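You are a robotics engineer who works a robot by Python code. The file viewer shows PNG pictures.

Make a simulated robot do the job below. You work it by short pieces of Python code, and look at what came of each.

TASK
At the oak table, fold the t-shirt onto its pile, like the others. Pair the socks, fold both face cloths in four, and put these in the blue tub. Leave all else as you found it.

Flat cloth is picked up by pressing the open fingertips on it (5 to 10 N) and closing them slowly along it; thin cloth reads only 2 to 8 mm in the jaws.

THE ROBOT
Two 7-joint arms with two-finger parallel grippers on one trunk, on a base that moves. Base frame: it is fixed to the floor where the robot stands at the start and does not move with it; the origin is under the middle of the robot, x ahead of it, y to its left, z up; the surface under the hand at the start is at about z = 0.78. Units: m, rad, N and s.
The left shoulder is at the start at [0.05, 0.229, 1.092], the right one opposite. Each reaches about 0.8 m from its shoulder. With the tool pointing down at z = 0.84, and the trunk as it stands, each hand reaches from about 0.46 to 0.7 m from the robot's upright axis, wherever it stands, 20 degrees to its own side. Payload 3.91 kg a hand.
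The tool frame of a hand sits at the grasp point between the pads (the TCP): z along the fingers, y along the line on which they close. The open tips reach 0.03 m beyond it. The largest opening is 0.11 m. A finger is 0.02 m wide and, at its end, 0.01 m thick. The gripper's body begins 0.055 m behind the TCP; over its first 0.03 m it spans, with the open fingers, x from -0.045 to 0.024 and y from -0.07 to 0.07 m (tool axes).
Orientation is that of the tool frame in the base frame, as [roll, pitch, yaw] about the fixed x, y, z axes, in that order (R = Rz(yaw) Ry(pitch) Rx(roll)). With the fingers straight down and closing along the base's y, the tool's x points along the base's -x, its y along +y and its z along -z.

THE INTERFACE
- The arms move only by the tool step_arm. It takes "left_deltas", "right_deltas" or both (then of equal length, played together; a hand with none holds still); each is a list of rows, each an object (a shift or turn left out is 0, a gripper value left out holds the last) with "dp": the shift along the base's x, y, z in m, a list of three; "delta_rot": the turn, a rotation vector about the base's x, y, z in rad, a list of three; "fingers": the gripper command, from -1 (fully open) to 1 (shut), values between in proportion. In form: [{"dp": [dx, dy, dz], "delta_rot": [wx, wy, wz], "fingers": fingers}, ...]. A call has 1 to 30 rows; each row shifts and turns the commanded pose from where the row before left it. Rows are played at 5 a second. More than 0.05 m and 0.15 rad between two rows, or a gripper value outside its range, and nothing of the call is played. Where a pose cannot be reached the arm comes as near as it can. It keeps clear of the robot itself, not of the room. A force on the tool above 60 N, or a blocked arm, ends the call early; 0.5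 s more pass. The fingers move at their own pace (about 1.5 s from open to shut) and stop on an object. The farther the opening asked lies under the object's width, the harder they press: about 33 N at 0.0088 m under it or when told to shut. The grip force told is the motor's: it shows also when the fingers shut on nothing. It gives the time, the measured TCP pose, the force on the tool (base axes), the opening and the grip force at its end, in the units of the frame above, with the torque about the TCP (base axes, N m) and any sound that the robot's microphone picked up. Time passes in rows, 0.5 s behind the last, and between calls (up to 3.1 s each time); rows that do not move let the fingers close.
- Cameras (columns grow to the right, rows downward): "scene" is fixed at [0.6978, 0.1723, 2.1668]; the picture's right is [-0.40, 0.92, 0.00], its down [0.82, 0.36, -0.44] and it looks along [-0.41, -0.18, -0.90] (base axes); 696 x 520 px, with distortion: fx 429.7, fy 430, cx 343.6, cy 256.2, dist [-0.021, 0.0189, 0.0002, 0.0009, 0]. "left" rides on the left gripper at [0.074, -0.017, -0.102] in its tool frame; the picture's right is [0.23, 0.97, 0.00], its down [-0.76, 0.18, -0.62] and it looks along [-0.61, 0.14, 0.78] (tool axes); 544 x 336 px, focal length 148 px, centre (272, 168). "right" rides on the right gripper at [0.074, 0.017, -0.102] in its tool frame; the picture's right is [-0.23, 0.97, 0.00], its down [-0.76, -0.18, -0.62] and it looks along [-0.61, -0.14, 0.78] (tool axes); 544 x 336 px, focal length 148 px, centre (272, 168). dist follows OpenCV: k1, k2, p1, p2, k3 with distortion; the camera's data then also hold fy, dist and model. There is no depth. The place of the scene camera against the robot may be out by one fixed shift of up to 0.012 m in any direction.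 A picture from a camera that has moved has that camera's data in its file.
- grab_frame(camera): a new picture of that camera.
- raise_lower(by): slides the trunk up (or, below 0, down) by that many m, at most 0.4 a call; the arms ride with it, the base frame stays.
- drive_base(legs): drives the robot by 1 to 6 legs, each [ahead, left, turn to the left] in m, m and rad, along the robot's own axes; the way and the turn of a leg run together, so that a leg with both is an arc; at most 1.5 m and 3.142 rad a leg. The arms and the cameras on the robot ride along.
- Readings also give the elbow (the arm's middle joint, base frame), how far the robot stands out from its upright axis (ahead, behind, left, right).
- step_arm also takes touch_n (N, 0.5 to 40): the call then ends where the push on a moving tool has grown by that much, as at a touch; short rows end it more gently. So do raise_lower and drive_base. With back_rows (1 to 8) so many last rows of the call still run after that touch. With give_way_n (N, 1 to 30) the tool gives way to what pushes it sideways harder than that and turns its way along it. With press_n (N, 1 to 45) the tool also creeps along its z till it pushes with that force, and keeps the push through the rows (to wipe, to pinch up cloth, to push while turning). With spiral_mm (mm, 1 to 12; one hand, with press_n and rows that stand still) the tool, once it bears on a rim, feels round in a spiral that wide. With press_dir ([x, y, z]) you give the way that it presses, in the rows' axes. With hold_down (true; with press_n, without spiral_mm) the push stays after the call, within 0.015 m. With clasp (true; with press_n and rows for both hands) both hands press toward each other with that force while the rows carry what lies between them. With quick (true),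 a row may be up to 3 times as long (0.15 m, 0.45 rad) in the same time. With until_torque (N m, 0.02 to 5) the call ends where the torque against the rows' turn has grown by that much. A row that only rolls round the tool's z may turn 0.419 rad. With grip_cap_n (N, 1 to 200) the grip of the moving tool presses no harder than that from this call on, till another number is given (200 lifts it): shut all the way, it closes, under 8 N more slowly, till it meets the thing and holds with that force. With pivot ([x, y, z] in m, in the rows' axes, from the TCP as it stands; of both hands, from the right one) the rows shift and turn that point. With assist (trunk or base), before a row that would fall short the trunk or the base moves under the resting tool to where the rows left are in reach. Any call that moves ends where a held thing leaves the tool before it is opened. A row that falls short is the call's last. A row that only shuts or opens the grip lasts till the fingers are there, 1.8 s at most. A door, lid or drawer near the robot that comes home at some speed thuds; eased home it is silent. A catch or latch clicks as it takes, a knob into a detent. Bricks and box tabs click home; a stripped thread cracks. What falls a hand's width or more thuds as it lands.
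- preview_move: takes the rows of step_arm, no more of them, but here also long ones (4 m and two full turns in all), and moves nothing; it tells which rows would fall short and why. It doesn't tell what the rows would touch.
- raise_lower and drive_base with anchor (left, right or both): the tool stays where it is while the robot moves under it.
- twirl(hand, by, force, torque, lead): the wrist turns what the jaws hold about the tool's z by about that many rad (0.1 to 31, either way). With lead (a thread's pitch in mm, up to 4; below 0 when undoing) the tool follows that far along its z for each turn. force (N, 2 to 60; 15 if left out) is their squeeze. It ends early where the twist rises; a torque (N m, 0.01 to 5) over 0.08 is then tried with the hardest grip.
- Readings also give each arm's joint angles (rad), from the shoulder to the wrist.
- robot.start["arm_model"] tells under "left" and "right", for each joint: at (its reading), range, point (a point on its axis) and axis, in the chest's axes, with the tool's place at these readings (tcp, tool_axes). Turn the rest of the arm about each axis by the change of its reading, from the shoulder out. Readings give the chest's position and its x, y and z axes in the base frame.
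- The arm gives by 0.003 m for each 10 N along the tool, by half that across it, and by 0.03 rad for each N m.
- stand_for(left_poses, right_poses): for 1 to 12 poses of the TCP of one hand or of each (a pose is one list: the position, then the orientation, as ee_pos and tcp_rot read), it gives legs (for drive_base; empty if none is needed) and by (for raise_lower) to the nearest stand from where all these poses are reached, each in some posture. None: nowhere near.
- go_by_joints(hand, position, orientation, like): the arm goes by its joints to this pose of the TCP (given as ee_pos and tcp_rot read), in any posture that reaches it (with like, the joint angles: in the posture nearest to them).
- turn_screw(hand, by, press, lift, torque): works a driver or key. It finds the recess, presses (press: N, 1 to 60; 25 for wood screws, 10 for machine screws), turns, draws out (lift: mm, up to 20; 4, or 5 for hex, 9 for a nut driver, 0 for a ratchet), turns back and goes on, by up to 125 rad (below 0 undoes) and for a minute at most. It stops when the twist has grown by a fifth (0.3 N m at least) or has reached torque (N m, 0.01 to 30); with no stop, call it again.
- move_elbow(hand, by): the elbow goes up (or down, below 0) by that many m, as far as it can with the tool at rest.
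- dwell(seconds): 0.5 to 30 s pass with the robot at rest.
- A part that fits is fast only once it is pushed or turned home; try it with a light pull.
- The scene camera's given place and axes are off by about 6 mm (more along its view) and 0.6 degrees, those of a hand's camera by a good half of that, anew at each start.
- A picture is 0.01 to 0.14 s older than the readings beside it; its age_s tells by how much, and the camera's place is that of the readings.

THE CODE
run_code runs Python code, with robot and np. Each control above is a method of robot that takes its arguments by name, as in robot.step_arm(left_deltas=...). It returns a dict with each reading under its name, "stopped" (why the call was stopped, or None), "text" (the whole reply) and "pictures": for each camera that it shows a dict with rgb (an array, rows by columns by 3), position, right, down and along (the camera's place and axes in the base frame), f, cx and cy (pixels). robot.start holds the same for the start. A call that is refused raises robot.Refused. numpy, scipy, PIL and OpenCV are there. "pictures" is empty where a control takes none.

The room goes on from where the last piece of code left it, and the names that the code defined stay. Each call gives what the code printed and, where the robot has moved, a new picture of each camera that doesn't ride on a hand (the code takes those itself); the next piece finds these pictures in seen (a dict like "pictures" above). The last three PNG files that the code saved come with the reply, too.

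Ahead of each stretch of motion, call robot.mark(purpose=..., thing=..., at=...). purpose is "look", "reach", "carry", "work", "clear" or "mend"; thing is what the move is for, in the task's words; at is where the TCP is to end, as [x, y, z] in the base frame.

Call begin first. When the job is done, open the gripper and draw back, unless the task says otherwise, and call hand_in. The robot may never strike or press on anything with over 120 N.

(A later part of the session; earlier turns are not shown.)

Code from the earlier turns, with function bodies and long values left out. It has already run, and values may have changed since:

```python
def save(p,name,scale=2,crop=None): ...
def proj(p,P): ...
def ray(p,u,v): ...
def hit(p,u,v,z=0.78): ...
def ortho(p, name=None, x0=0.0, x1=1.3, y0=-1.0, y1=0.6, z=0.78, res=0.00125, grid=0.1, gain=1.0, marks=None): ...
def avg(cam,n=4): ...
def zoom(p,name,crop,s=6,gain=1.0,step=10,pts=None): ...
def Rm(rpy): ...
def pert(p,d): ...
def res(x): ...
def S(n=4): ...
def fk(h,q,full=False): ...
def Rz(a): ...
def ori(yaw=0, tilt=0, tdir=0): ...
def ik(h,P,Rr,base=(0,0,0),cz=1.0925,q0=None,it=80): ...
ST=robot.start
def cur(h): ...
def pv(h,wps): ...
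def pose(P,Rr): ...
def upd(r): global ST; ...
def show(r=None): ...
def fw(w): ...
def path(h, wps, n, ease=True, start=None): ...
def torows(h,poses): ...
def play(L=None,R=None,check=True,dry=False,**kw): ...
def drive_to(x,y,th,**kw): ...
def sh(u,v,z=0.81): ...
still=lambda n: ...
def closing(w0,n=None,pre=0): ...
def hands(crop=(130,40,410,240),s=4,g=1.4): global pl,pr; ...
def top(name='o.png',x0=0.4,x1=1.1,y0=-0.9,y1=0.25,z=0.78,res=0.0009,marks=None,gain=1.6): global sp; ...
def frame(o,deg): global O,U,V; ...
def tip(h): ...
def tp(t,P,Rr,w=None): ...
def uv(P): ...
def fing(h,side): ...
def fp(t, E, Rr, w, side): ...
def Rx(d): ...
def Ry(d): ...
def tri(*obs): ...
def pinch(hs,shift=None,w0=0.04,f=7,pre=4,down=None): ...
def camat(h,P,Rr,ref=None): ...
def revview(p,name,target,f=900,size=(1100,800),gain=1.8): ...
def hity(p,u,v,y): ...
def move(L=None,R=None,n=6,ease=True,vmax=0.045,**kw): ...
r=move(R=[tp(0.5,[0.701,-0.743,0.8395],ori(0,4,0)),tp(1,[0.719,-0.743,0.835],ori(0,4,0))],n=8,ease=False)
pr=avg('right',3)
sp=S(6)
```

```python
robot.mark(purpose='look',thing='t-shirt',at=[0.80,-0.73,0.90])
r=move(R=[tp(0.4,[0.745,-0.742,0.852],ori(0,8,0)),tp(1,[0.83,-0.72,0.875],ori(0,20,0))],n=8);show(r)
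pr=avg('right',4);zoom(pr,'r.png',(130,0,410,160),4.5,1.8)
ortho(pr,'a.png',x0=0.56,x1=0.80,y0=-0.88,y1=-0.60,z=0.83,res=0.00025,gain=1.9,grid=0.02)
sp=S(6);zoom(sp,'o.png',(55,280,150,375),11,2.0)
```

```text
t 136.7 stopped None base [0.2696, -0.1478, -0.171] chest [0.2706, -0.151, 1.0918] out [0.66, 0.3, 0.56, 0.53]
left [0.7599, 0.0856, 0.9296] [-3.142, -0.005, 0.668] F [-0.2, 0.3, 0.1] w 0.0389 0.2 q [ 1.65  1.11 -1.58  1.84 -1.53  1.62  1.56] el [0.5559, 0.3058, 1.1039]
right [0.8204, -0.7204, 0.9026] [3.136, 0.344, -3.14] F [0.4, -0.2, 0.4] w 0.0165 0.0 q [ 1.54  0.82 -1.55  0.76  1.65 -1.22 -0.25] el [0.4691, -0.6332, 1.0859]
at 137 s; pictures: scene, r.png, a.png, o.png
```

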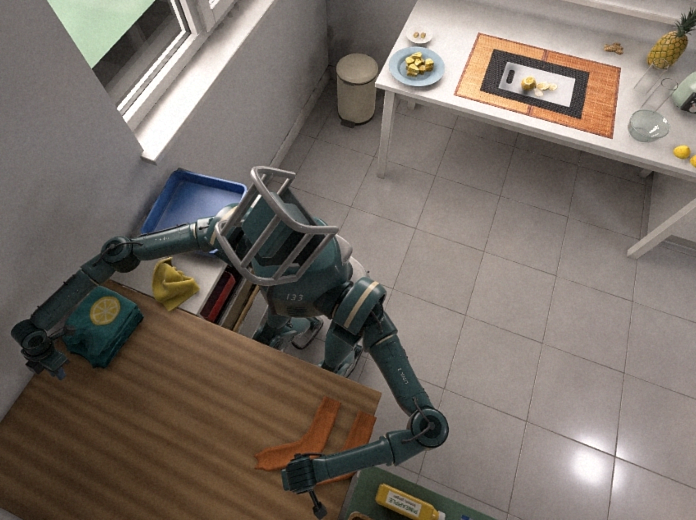

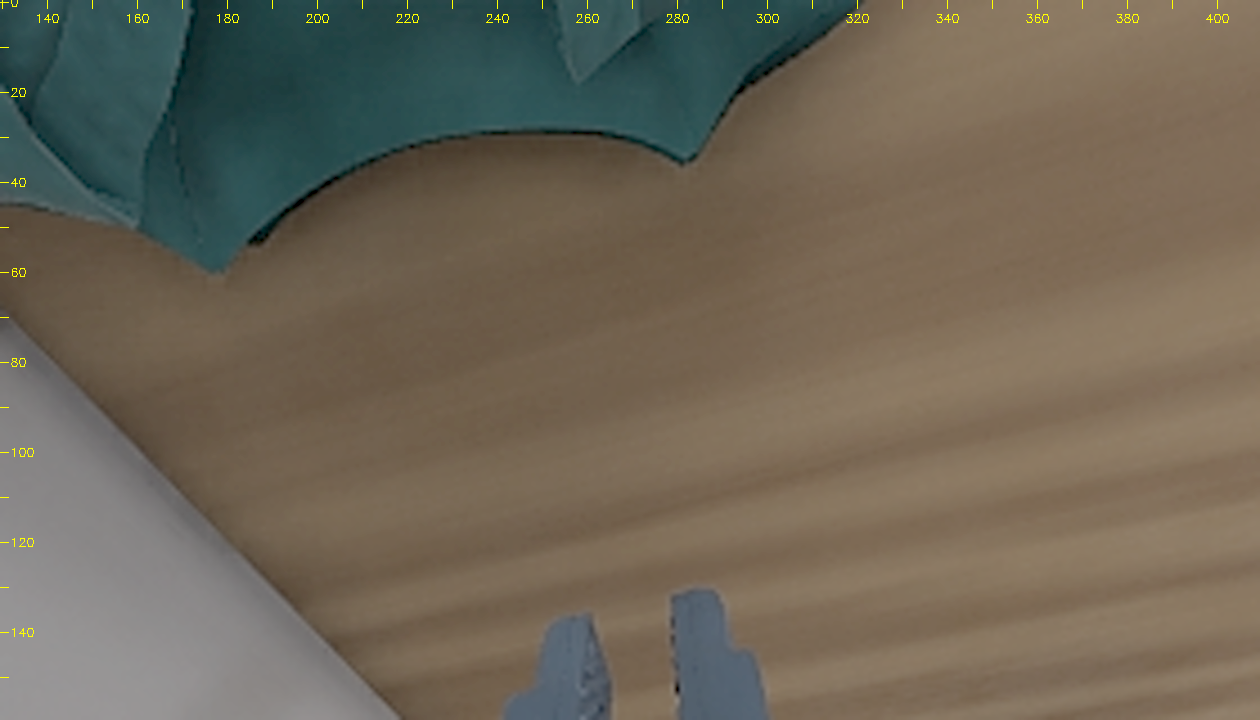

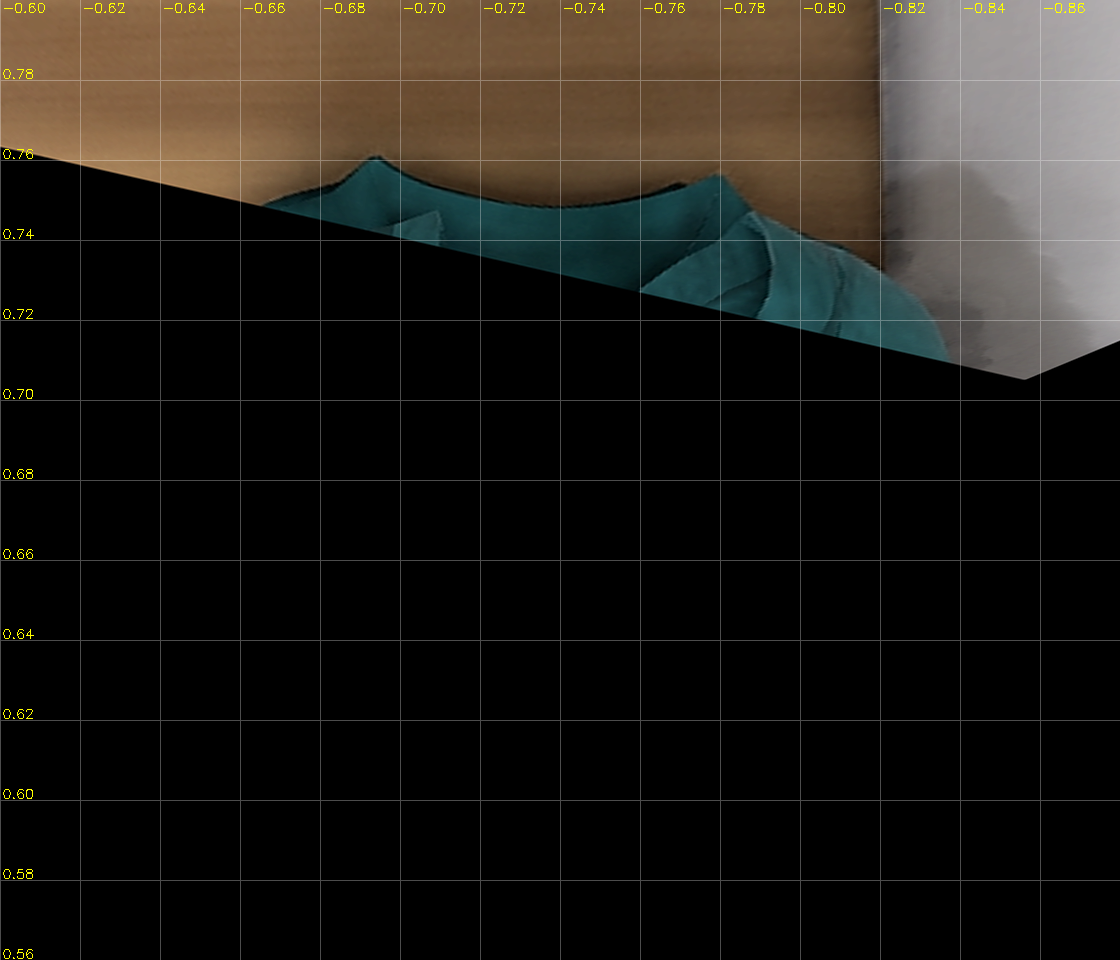

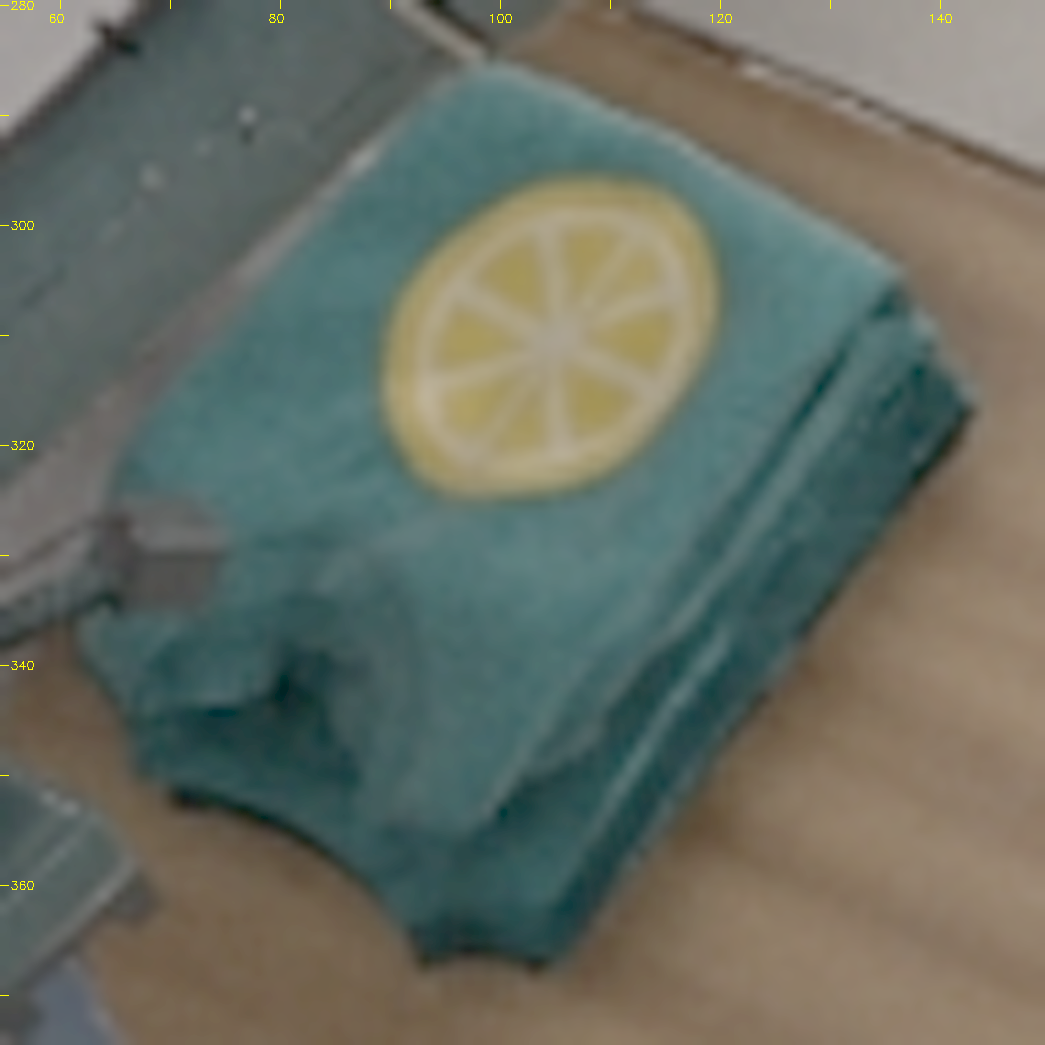

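```python
ortho(sp,'o.png',x0=0.52,x1=0.80,y0=-0.88,y1=-0.60,z=0.833,res=0.0003,gain=2.4,grid=0.02)
robot.mark(purpose='mend',thing='t-shirt',at=[0.585,-0.742,0.855])
r=move(R=[tp(0.5,[0.70,-0.735,0.905],ori(-45,10,0),0.03),tp(0.85,[0.595,-0.742,0.875],ori(-85,1,0),0.044),tp(1,[0.583,-0.742,0.852],ori(-90,0,0),0.044)],n=15);show(r)
pr=avg('right',3);zoom(pr,'r.png',(130,0,500,220),3.5,1.8)
ortho(pr,'a.png',x0=0.52,x1=0.80,y0=-0.84,y1=-0.60,z=0.833,res=0.0003,gain=1.9,grid=0.02)
```

```text
t 141.0 stopped None base [0.2696, -0.1478, -0.171] chest [0.2707, -0.1509, 1.0929] out [0.5, 0.3, 0.56, 0.59]
left [0.76, 0.0857, 0.9295] [-3.142, -0.005, 0.668] F [-0.3, 0.4, -0.1] w 0.0389 0.0 q [ 1.63  1.11 -1.56  1.84 -1.53  1.62  1.56] el [0.5559, 0.3061, 1.103]
right [0.5826, -0.7418, 0.8817] [-3.142, 0.004, 1.573] F [-0.2, 0.1, 0.4] w 0.0425 0.1 q [ 1.55  1.45 -1.62  1.54  1.57 -1.51  1.48] el [0.286, -0.6959, 1.0911]
at 141 s; pictures: scene, o.png, r.png, a.png
```

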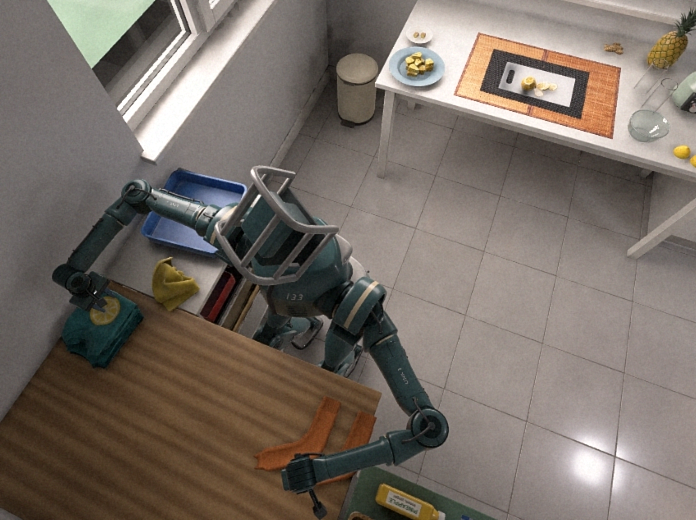

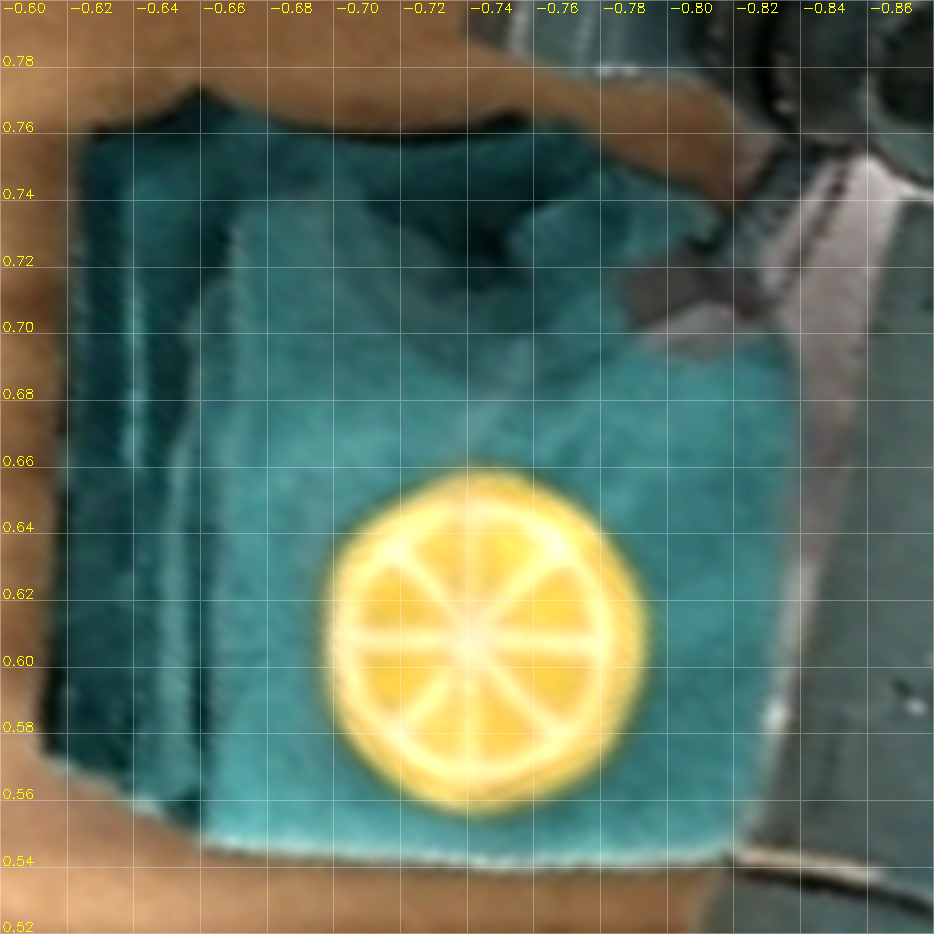

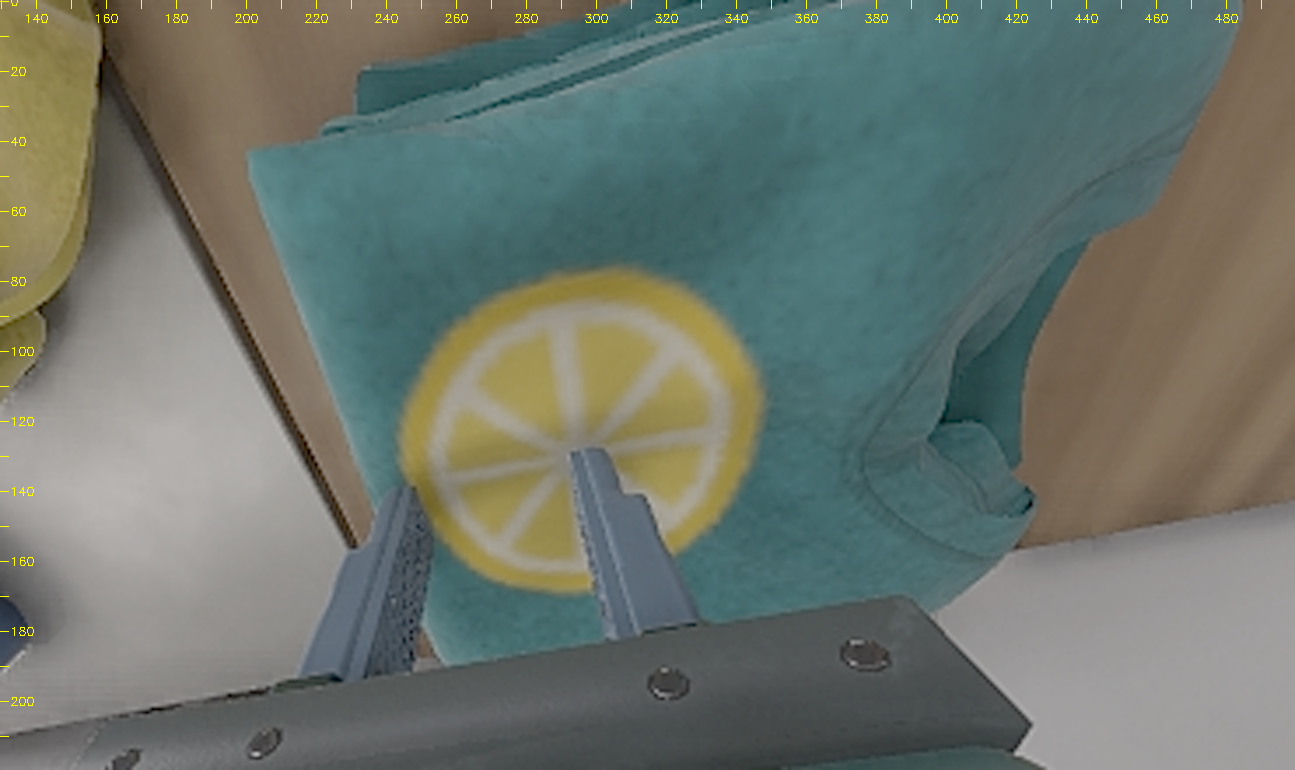

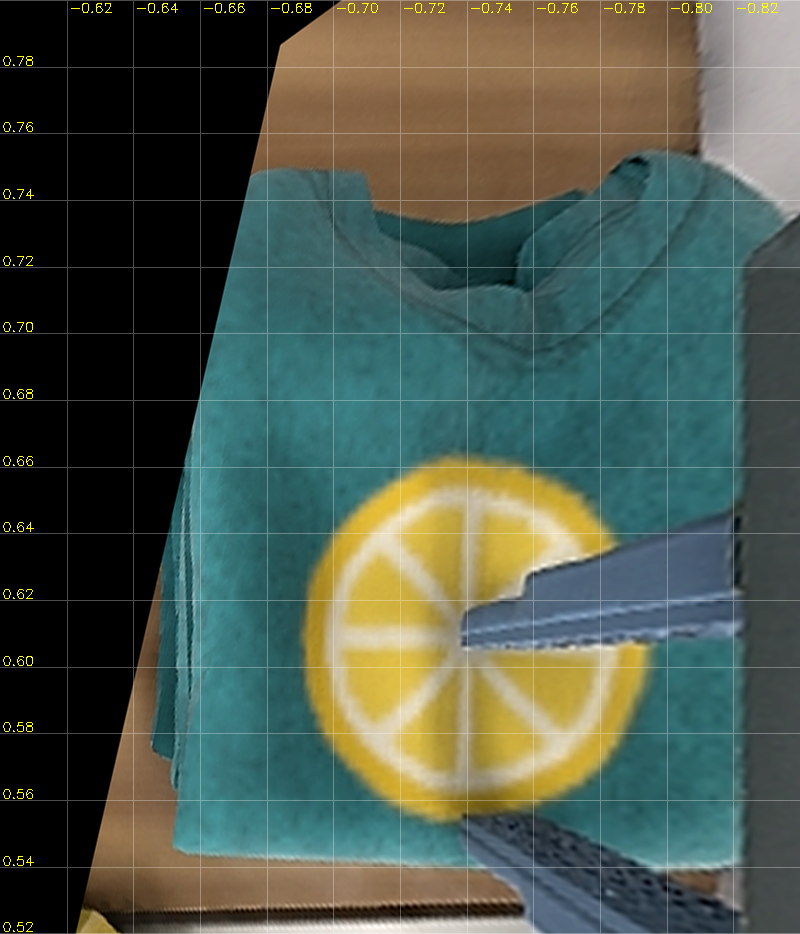

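```python
r=pinch(['right'],shift=[0.004,0,0],w0=0.044,f=7,pre=5,down=[0.002,0,-0.022]);show(r);print(tip('right'))
pr=avg('right',3);zoom(pr,'r.png',(130,0,500,220),3.5,1.8)
sp=S(6);zoom(sp,'o.png',(55,280,150,375),11,2.0)
```

```text
t 149.9 stopped None base [0.2696, -0.1478, -0.171] chest [0.2704, -0.1504, 1.093] out [0.5, 0.3, 0.56, 0.58]
left [0.7597, 0.0861, 0.9295] [-3.142, -0.005, 0.668] F [-0.3, 0.6, 0.1] w 0.0389 0.0 q [ 1.63  1.11 -1.56  1.84 -1.53  1.62  1.56] el [0.5559, 0.3061, 1.103]
right [0.5904, -0.7422, 0.8608] [3.136, 0.003, 1.573] F [0.4, -0.1, 6.9] w 0.0083 10.5 q [ 1.5   1.42 -1.63  1.5   1.57 -1.44  1.48] el [0.295, -0.695, 1.087]
[ 0.59056798 -0.74228963  0.8308006 ]
at 150 s; pictures: scene, r.png, o.png
```

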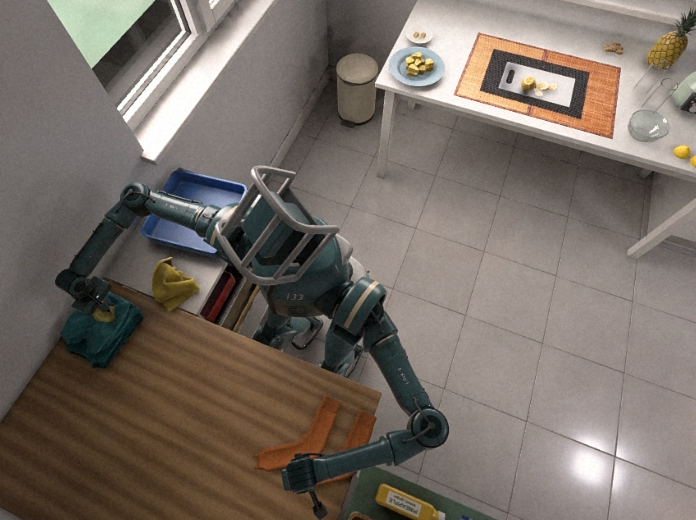

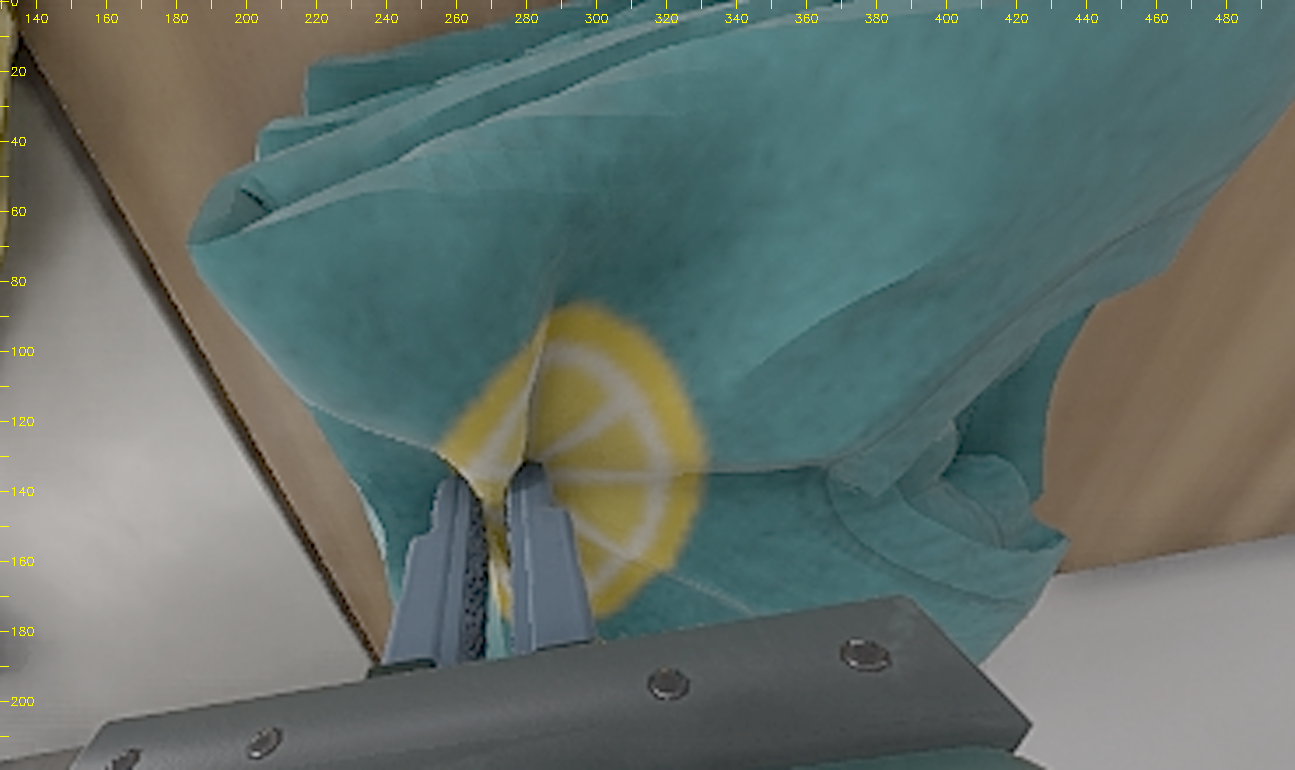

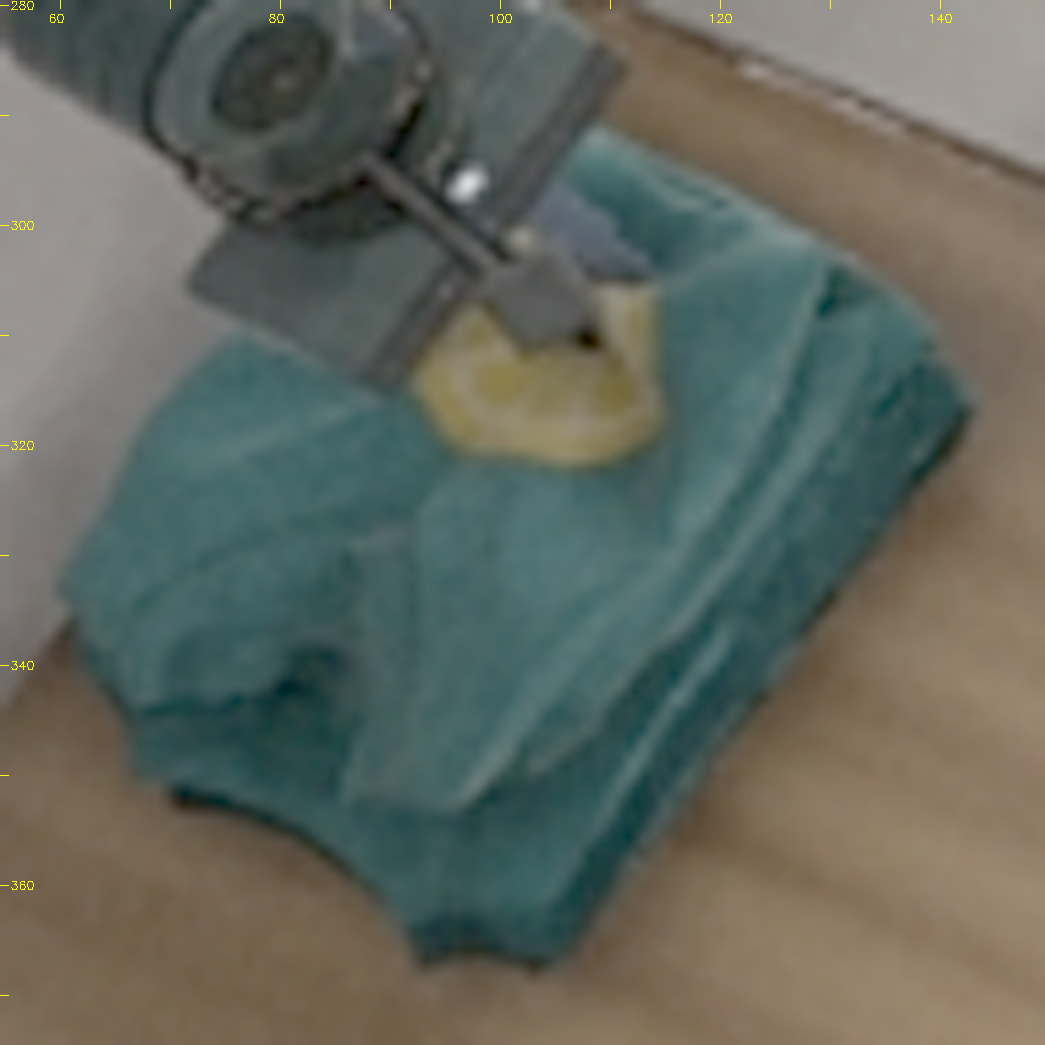

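```python
robot.mark(purpose='mend',thing='t-shirt',at=[0.76,-0.742,1.03])
Y=-0.7423
r=move(R=[tp(0.25,[0.585,Y,0.885],ori(-90)),tp(0.55,[0.615,Y,0.965],ori(-90)),tp(1,[0.735,Y,1.015],ori(-90,8,0))],n=16);show(r)
pr=avg('right',3);zoom(pr,'r.png',(130,0,450,220),4,1.8)
sp=S(6);zoom(sp,'o.png',(20,270,160,390),8,2.0)
```

```text
t 153.6 stopped None base [0.2696, -0.1478, -0.171] chest [0.2708, -0.151, 1.0944] out [0.6, 0.3, 0.56, 0.55]
left [0.7599, 0.0856, 0.9296] [-3.142, -0.005, 0.668] F [-0.4, 0.4, 0.2] w 0.0389 0.0 q [ 1.63  1.11 -1.56  1.84 -1.54  1.62  1.56] el [0.5561, 0.306, 1.104]
right [0.7288, -0.7416, 1.0412] [3.012, 0.004, 1.571] F [0.0, -0.2, -0.3] w 0.0078 9.3 q [ 1.77  0.95 -1.42  0.88  1.48 -1.76  1.34] el [0.4319, -0.654, 1.1369]
at 155 s; pictures: scene, r.png, o.png
```

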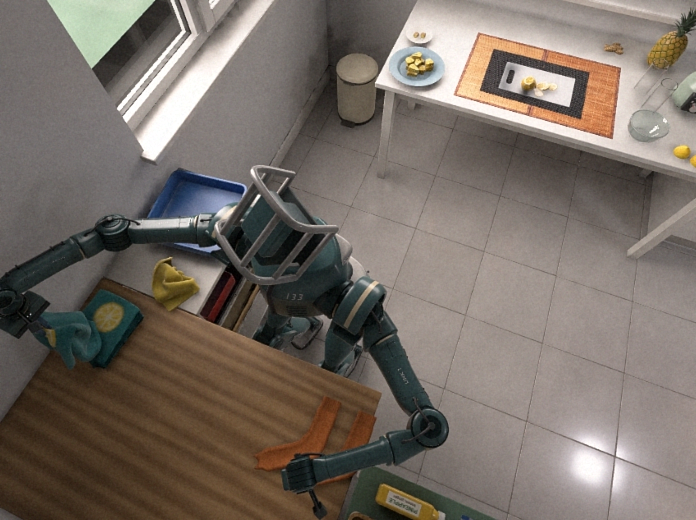

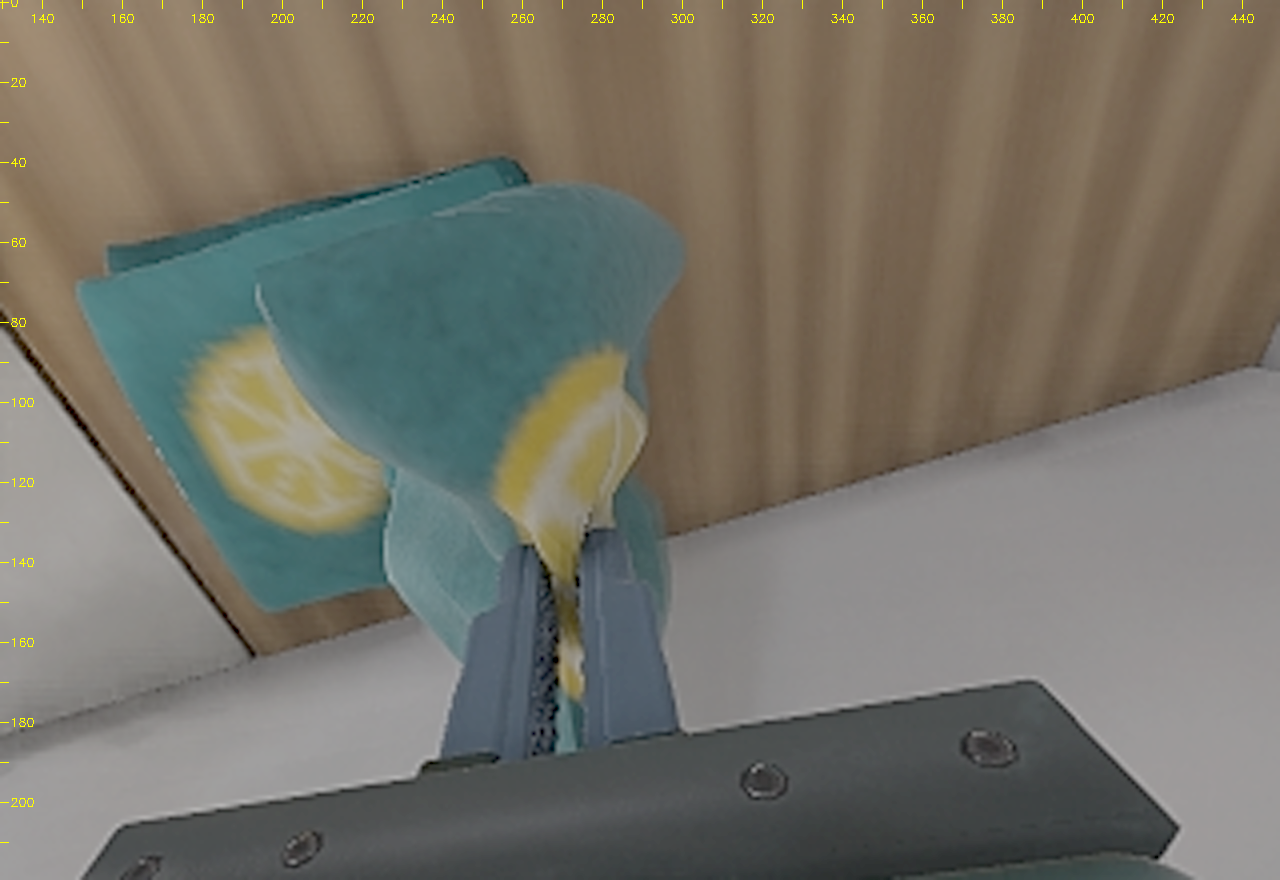

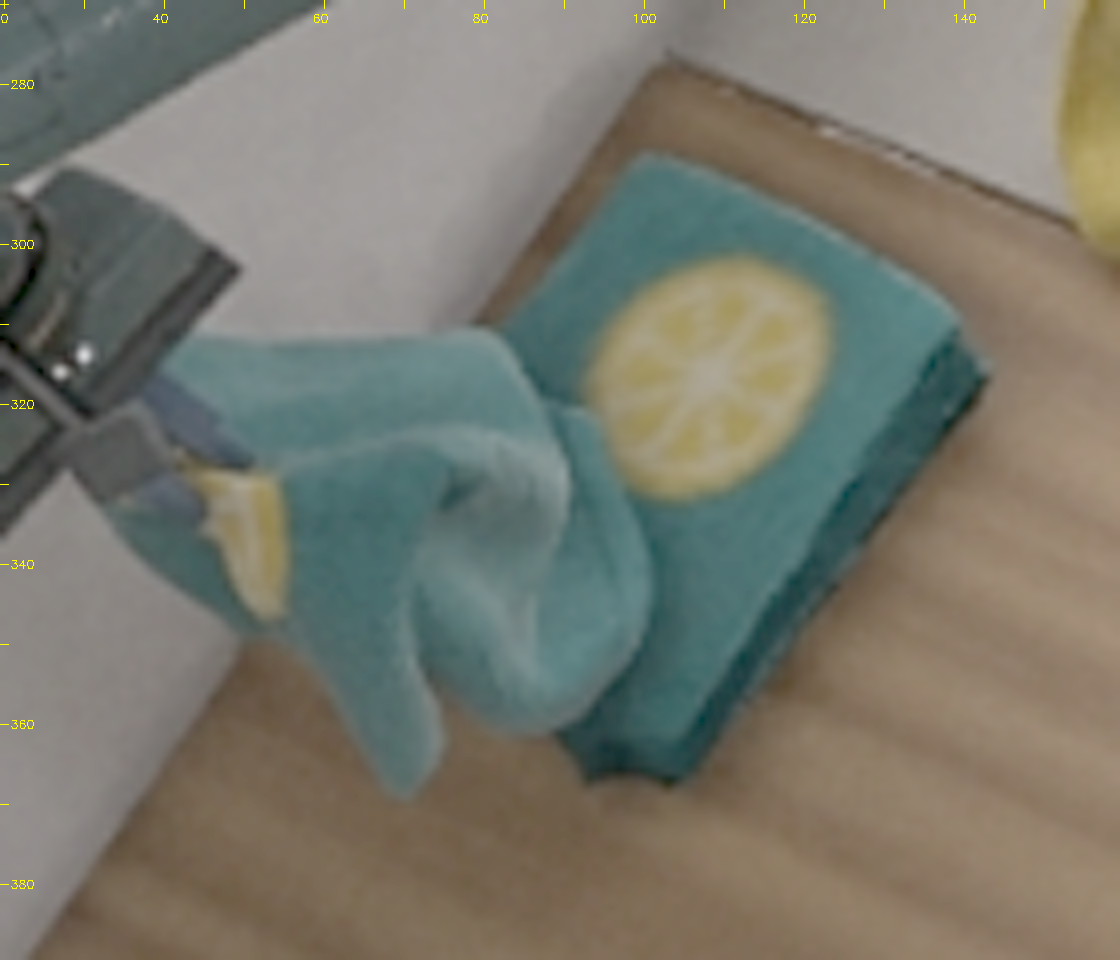

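```python
sp=S(12);pr=avg('right',4)
P=[[0.733,y,z] for y in(-0.655,-0.742,-0.83) for z in(1.011,0.96,0.91,0.86,0.82)]
zoom(sp,'o.png',(30,300,115,380),13,2.0)
zoom(sp,'a.png',(30,300,115,380),10,2.0,pts=P)
print(proj(sp,P).round().reshape(3,5,2).tolist())
print(tri((sp,(75,326)),(pr,(194,68))),tri((sp,(80,311)),(pr,(226,135))),tri((sp,(70,369)),(pr,(300,60))))
pl=avg('left',4);print(proj(pl,[[0.733,-0.742,0.9]]))
```

```text
[[[69.0, 341.0], [80.0, 346.0], [89.0, 350.0], [98.0, 354.0], [104.0, 357.0]], [[45.0, 329.0], [56.0, 334.0], [66.0, 338.0], [75.0, 343.0], [83.0, 346.0]], [[21.0, 316.0], [32.0, 322.0], [43.0, 327.0], [53.0, 331.0], [61.0, 335.0]]]
(array([ 0.6931, -0.6662,  1.0142]), [0.001, 0.001]) (array([ 0.651 , -0.7723,  0.8853]), [0.007, 0.007]) (array([ 0.8038, -0.6888,  0.8829]), [0.0009, 0.0009])
[[401.9671921  299.09148437]]
at 155 s; pictures: o.png, a.png
```

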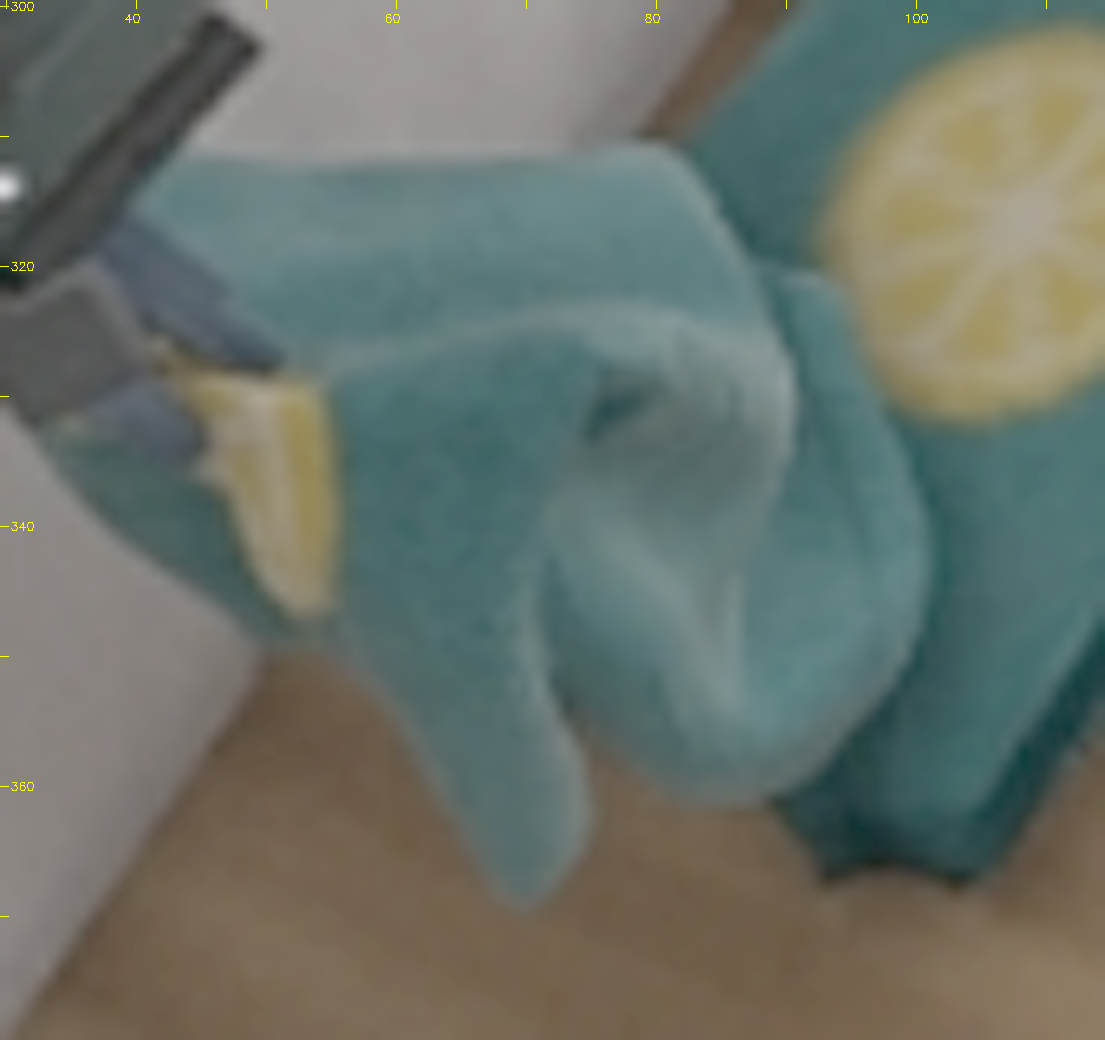

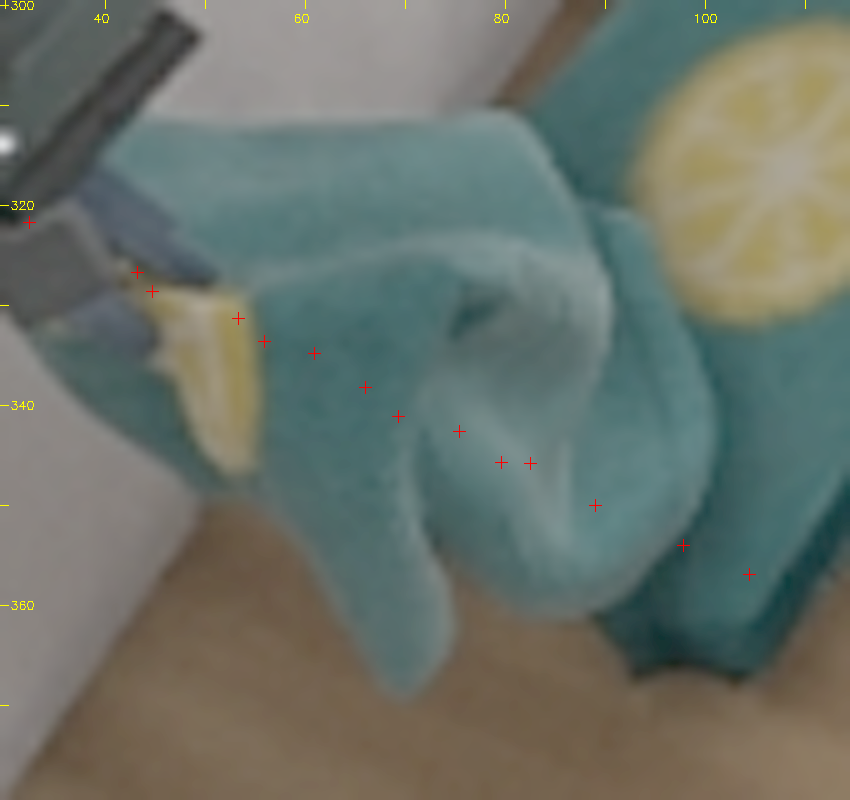

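```python
tg=[[0.733,-0.742,1.02],[0.733,-0.742,0.82],[0.62,-0.742,0.9],[0.83,-0.742,0.9]]
Bc=(0.271,-0.151,-0.171)
for T_,o in (([0.70,-0.36,0.90],ori(200)),([0.70,-0.40,0.92],ori(205,20,-90)),([0.68,-0.45,0.95],ori(215,45,-90)),([0.66,-0.48,0.98],ori(225,60,-85)),([0.72,-0.48,1.0],ori(270,75,-90))):
    _,P,Rr,_=tp(1,T_,o);c=camat('left',P,Rr,pl);e,q,el=ik('left',P,Rr,Bc,q0=ST['left_joint angles']);print(T_,c['position'].round(3),proj(c,tg).round().tolist(),round(e,4),q.round(2))
```

```text
[0.7, -0.36, 0.9] [ 0.763 -0.319  1.032] [[567.0, 337.0], [425.0, 199.0], [399.0, 257.0], [544.0, 207.0]] 0.0 [ 1.63 -0.2  -1.56  1.06 -1.52  1.6   1.79]
[0.7, -0.4, 0.92] [ 0.759 -0.311  1.028] [[426.0, 227.0], [361.0, 155.0], [342.0, 201.0], [426.0, 151.0]] 0.0001 [ 1.59 -0.07 -1.48  1.24 -1.55  1.31  1.92]
[0.68, -0.45, 0.95] [ 0.73  -0.317  1.003] [[356.0, 168.0], [314.0, 107.0], [295.0, 154.0], [366.0, 105.0]] 0.0 [ 1.51  0.03 -1.45  1.45 -1.66  0.89  2.19]
[0.66, -0.48, 0.98] [ 0.692 -0.333  0.994] [[327.0, 140.0], [287.0, 71.0], [267.0, 124.0], [340.0, 73.0]] 0.0001 [ 1.48  0.05 -1.48  1.59 -1.98  0.64  2.64]
[0.72, -0.48, 1.0] [ 0.703 -0.334  0.964] [[270.0, 128.0], [289.0, 36.0], [233.0, 64.0], [318.0, 88.0]] 0.0001 [ 1.42  0.11 -1.48  1.4  -1.36  0.33  2.76]
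at 155 s; pictures: none, as the robot has not moved
```

```python
T_,o=[0.68,-0.48,0.93],ori(195,38,-90)
_,P,Rr,_=tp(1,T_,o);c=camat('left',P,Rr,pl);print(c['position'],proj(c,tg).round().tolist())
robot.mark(purpose='look',thing='t-shirt',at=[float(v) for v in P])
r=move(L=[tp(1,T_,o)],n=16);show(r)
pl=avg('left',6);rv=revview(pl,'l.png',[0.72,-0.742,0.9],f=1300,size=(1000,900))
```

```text
[ 0.74600539 -0.37081373  1.01175218] [[413.0, 158.0], [333.0, 100.0], [325.0, 157.0], [403.0, 73.0]]
t 158.5 stopped None base [0.2696, -0.1478, -0.171] chest [0.271, -0.151, 1.0938] out [0.6, 0.3, 0.3, 0.55]
left [0.6803, -0.461, 0.9539] [2.499, 0.159, 0.203] F [-0.5, 0.4, -0.2] w 0.0389 0.1 q [ 1.49 -0.14 -1.43  1.22 -1.66  1.03  1.77] el [0.6459, -0.0478, 1.0712]
right [0.7289, -0.7415, 1.0409] [3.012, 0.004, 1.571] F [-0.2, 0.0, -0.5] w 0.0078 8.9 q [ 1.78  0.95 -1.42  0.88  1.48 -1.77  1.34] el [0.4322, -0.6542, 1.1358]
at 158 s; pictures: scene, l.png
```

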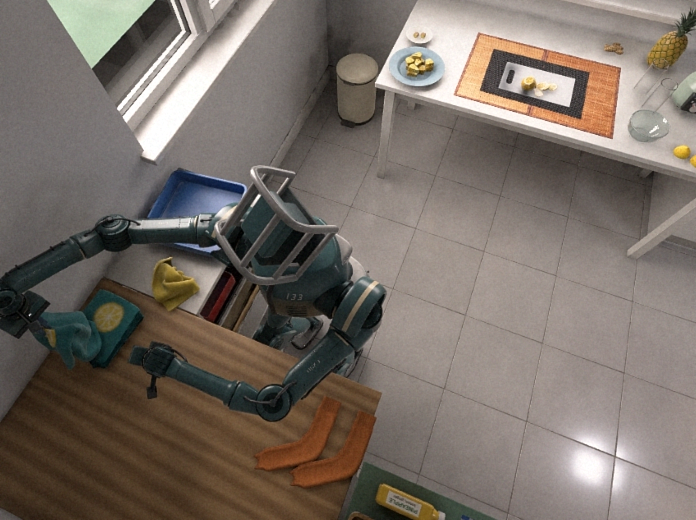

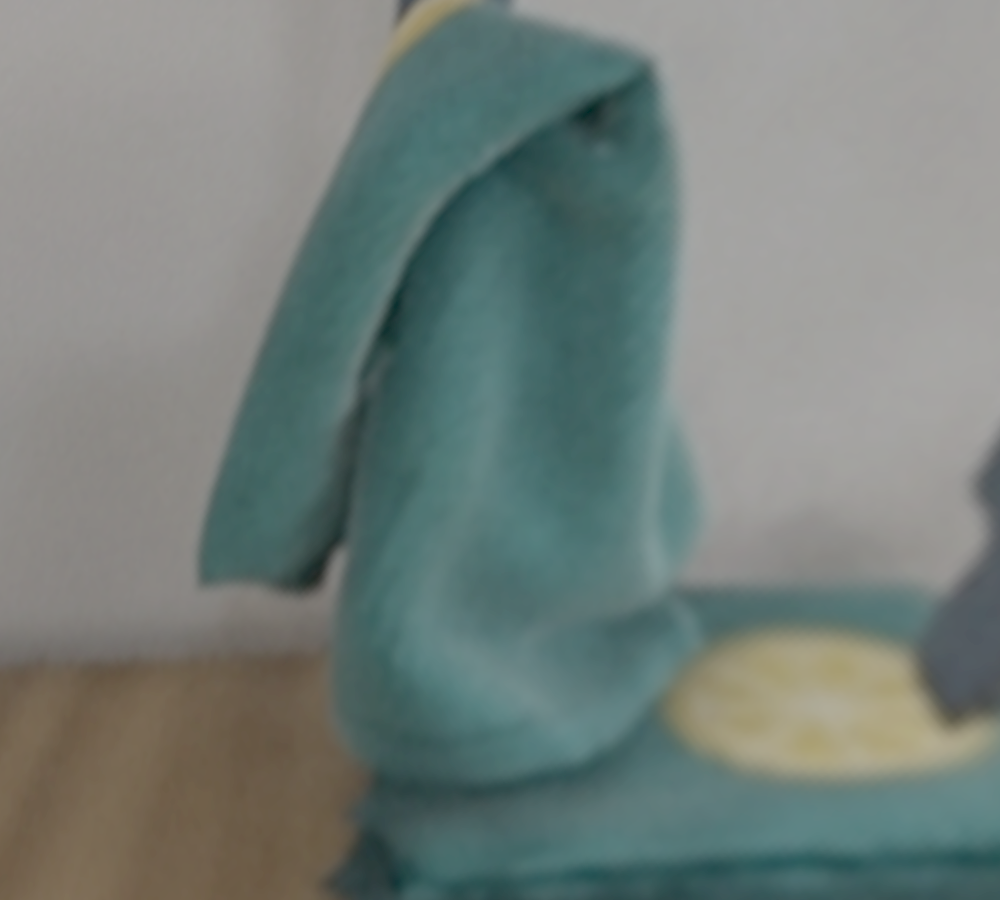

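```python
robot.mark(purpose='mend',thing='t-shirt',at=[0.56,-0.30,1.08])
Rw=[tp(0.14,[0.725,-0.735,1.075],ori(-82,6,0)),tp(0.5,[0.66,-0.53,1.08],ori(-5,4,0)),tp(0.9,[0.56,-0.32,1.06],ori(80)),tp(1,[0.55,-0.30,1.05],ori(90))]
Lw=[tp(0.45,[0.68,-0.10,0.93],ori(195,32,-90)),tp(1,[0.62,-0.03,0.90],ori(195,30,-90))]
r=move(L=Lw,R=Rw,n=28,ease=False);show(r)
pl=avg('left',4);rv=revview(pl,'l.png',[0.56,-0.30,0.92],f=1000,size=(1000,900))
sp=S(6);zoom(sp,'o.png',(130,270,290,410),7,2.0)
```

```text
t 164.4 stopped None base [0.2696, -0.1478, -0.171] chest [0.2709, -0.151, 1.0925] out [0.4, 0.3, 0.59, 0.46]
left [0.6201, -0.0153, 0.9256] [2.627, 0.131, 0.232] F [-0.4, 0.1, -0.2] w 0.0389 0.0 q [ 1.33  1.38 -1.32  2.39 -1.38  1.12  1.4 ] el [0.4851, 0.3499, 1.0779]
right [0.5499, -0.3011, 1.0797] [3.14, 0.0, -1.569] F [0.1, -0.1, -0.4] w 0.0066 5.0 q [ 1.96  0.62 -1.33  2.12  2.1  -1.78 -0.14] el [0.493, -0.587, 1.1967]
at 170 s; pictures: scene, l.png, o.png
```

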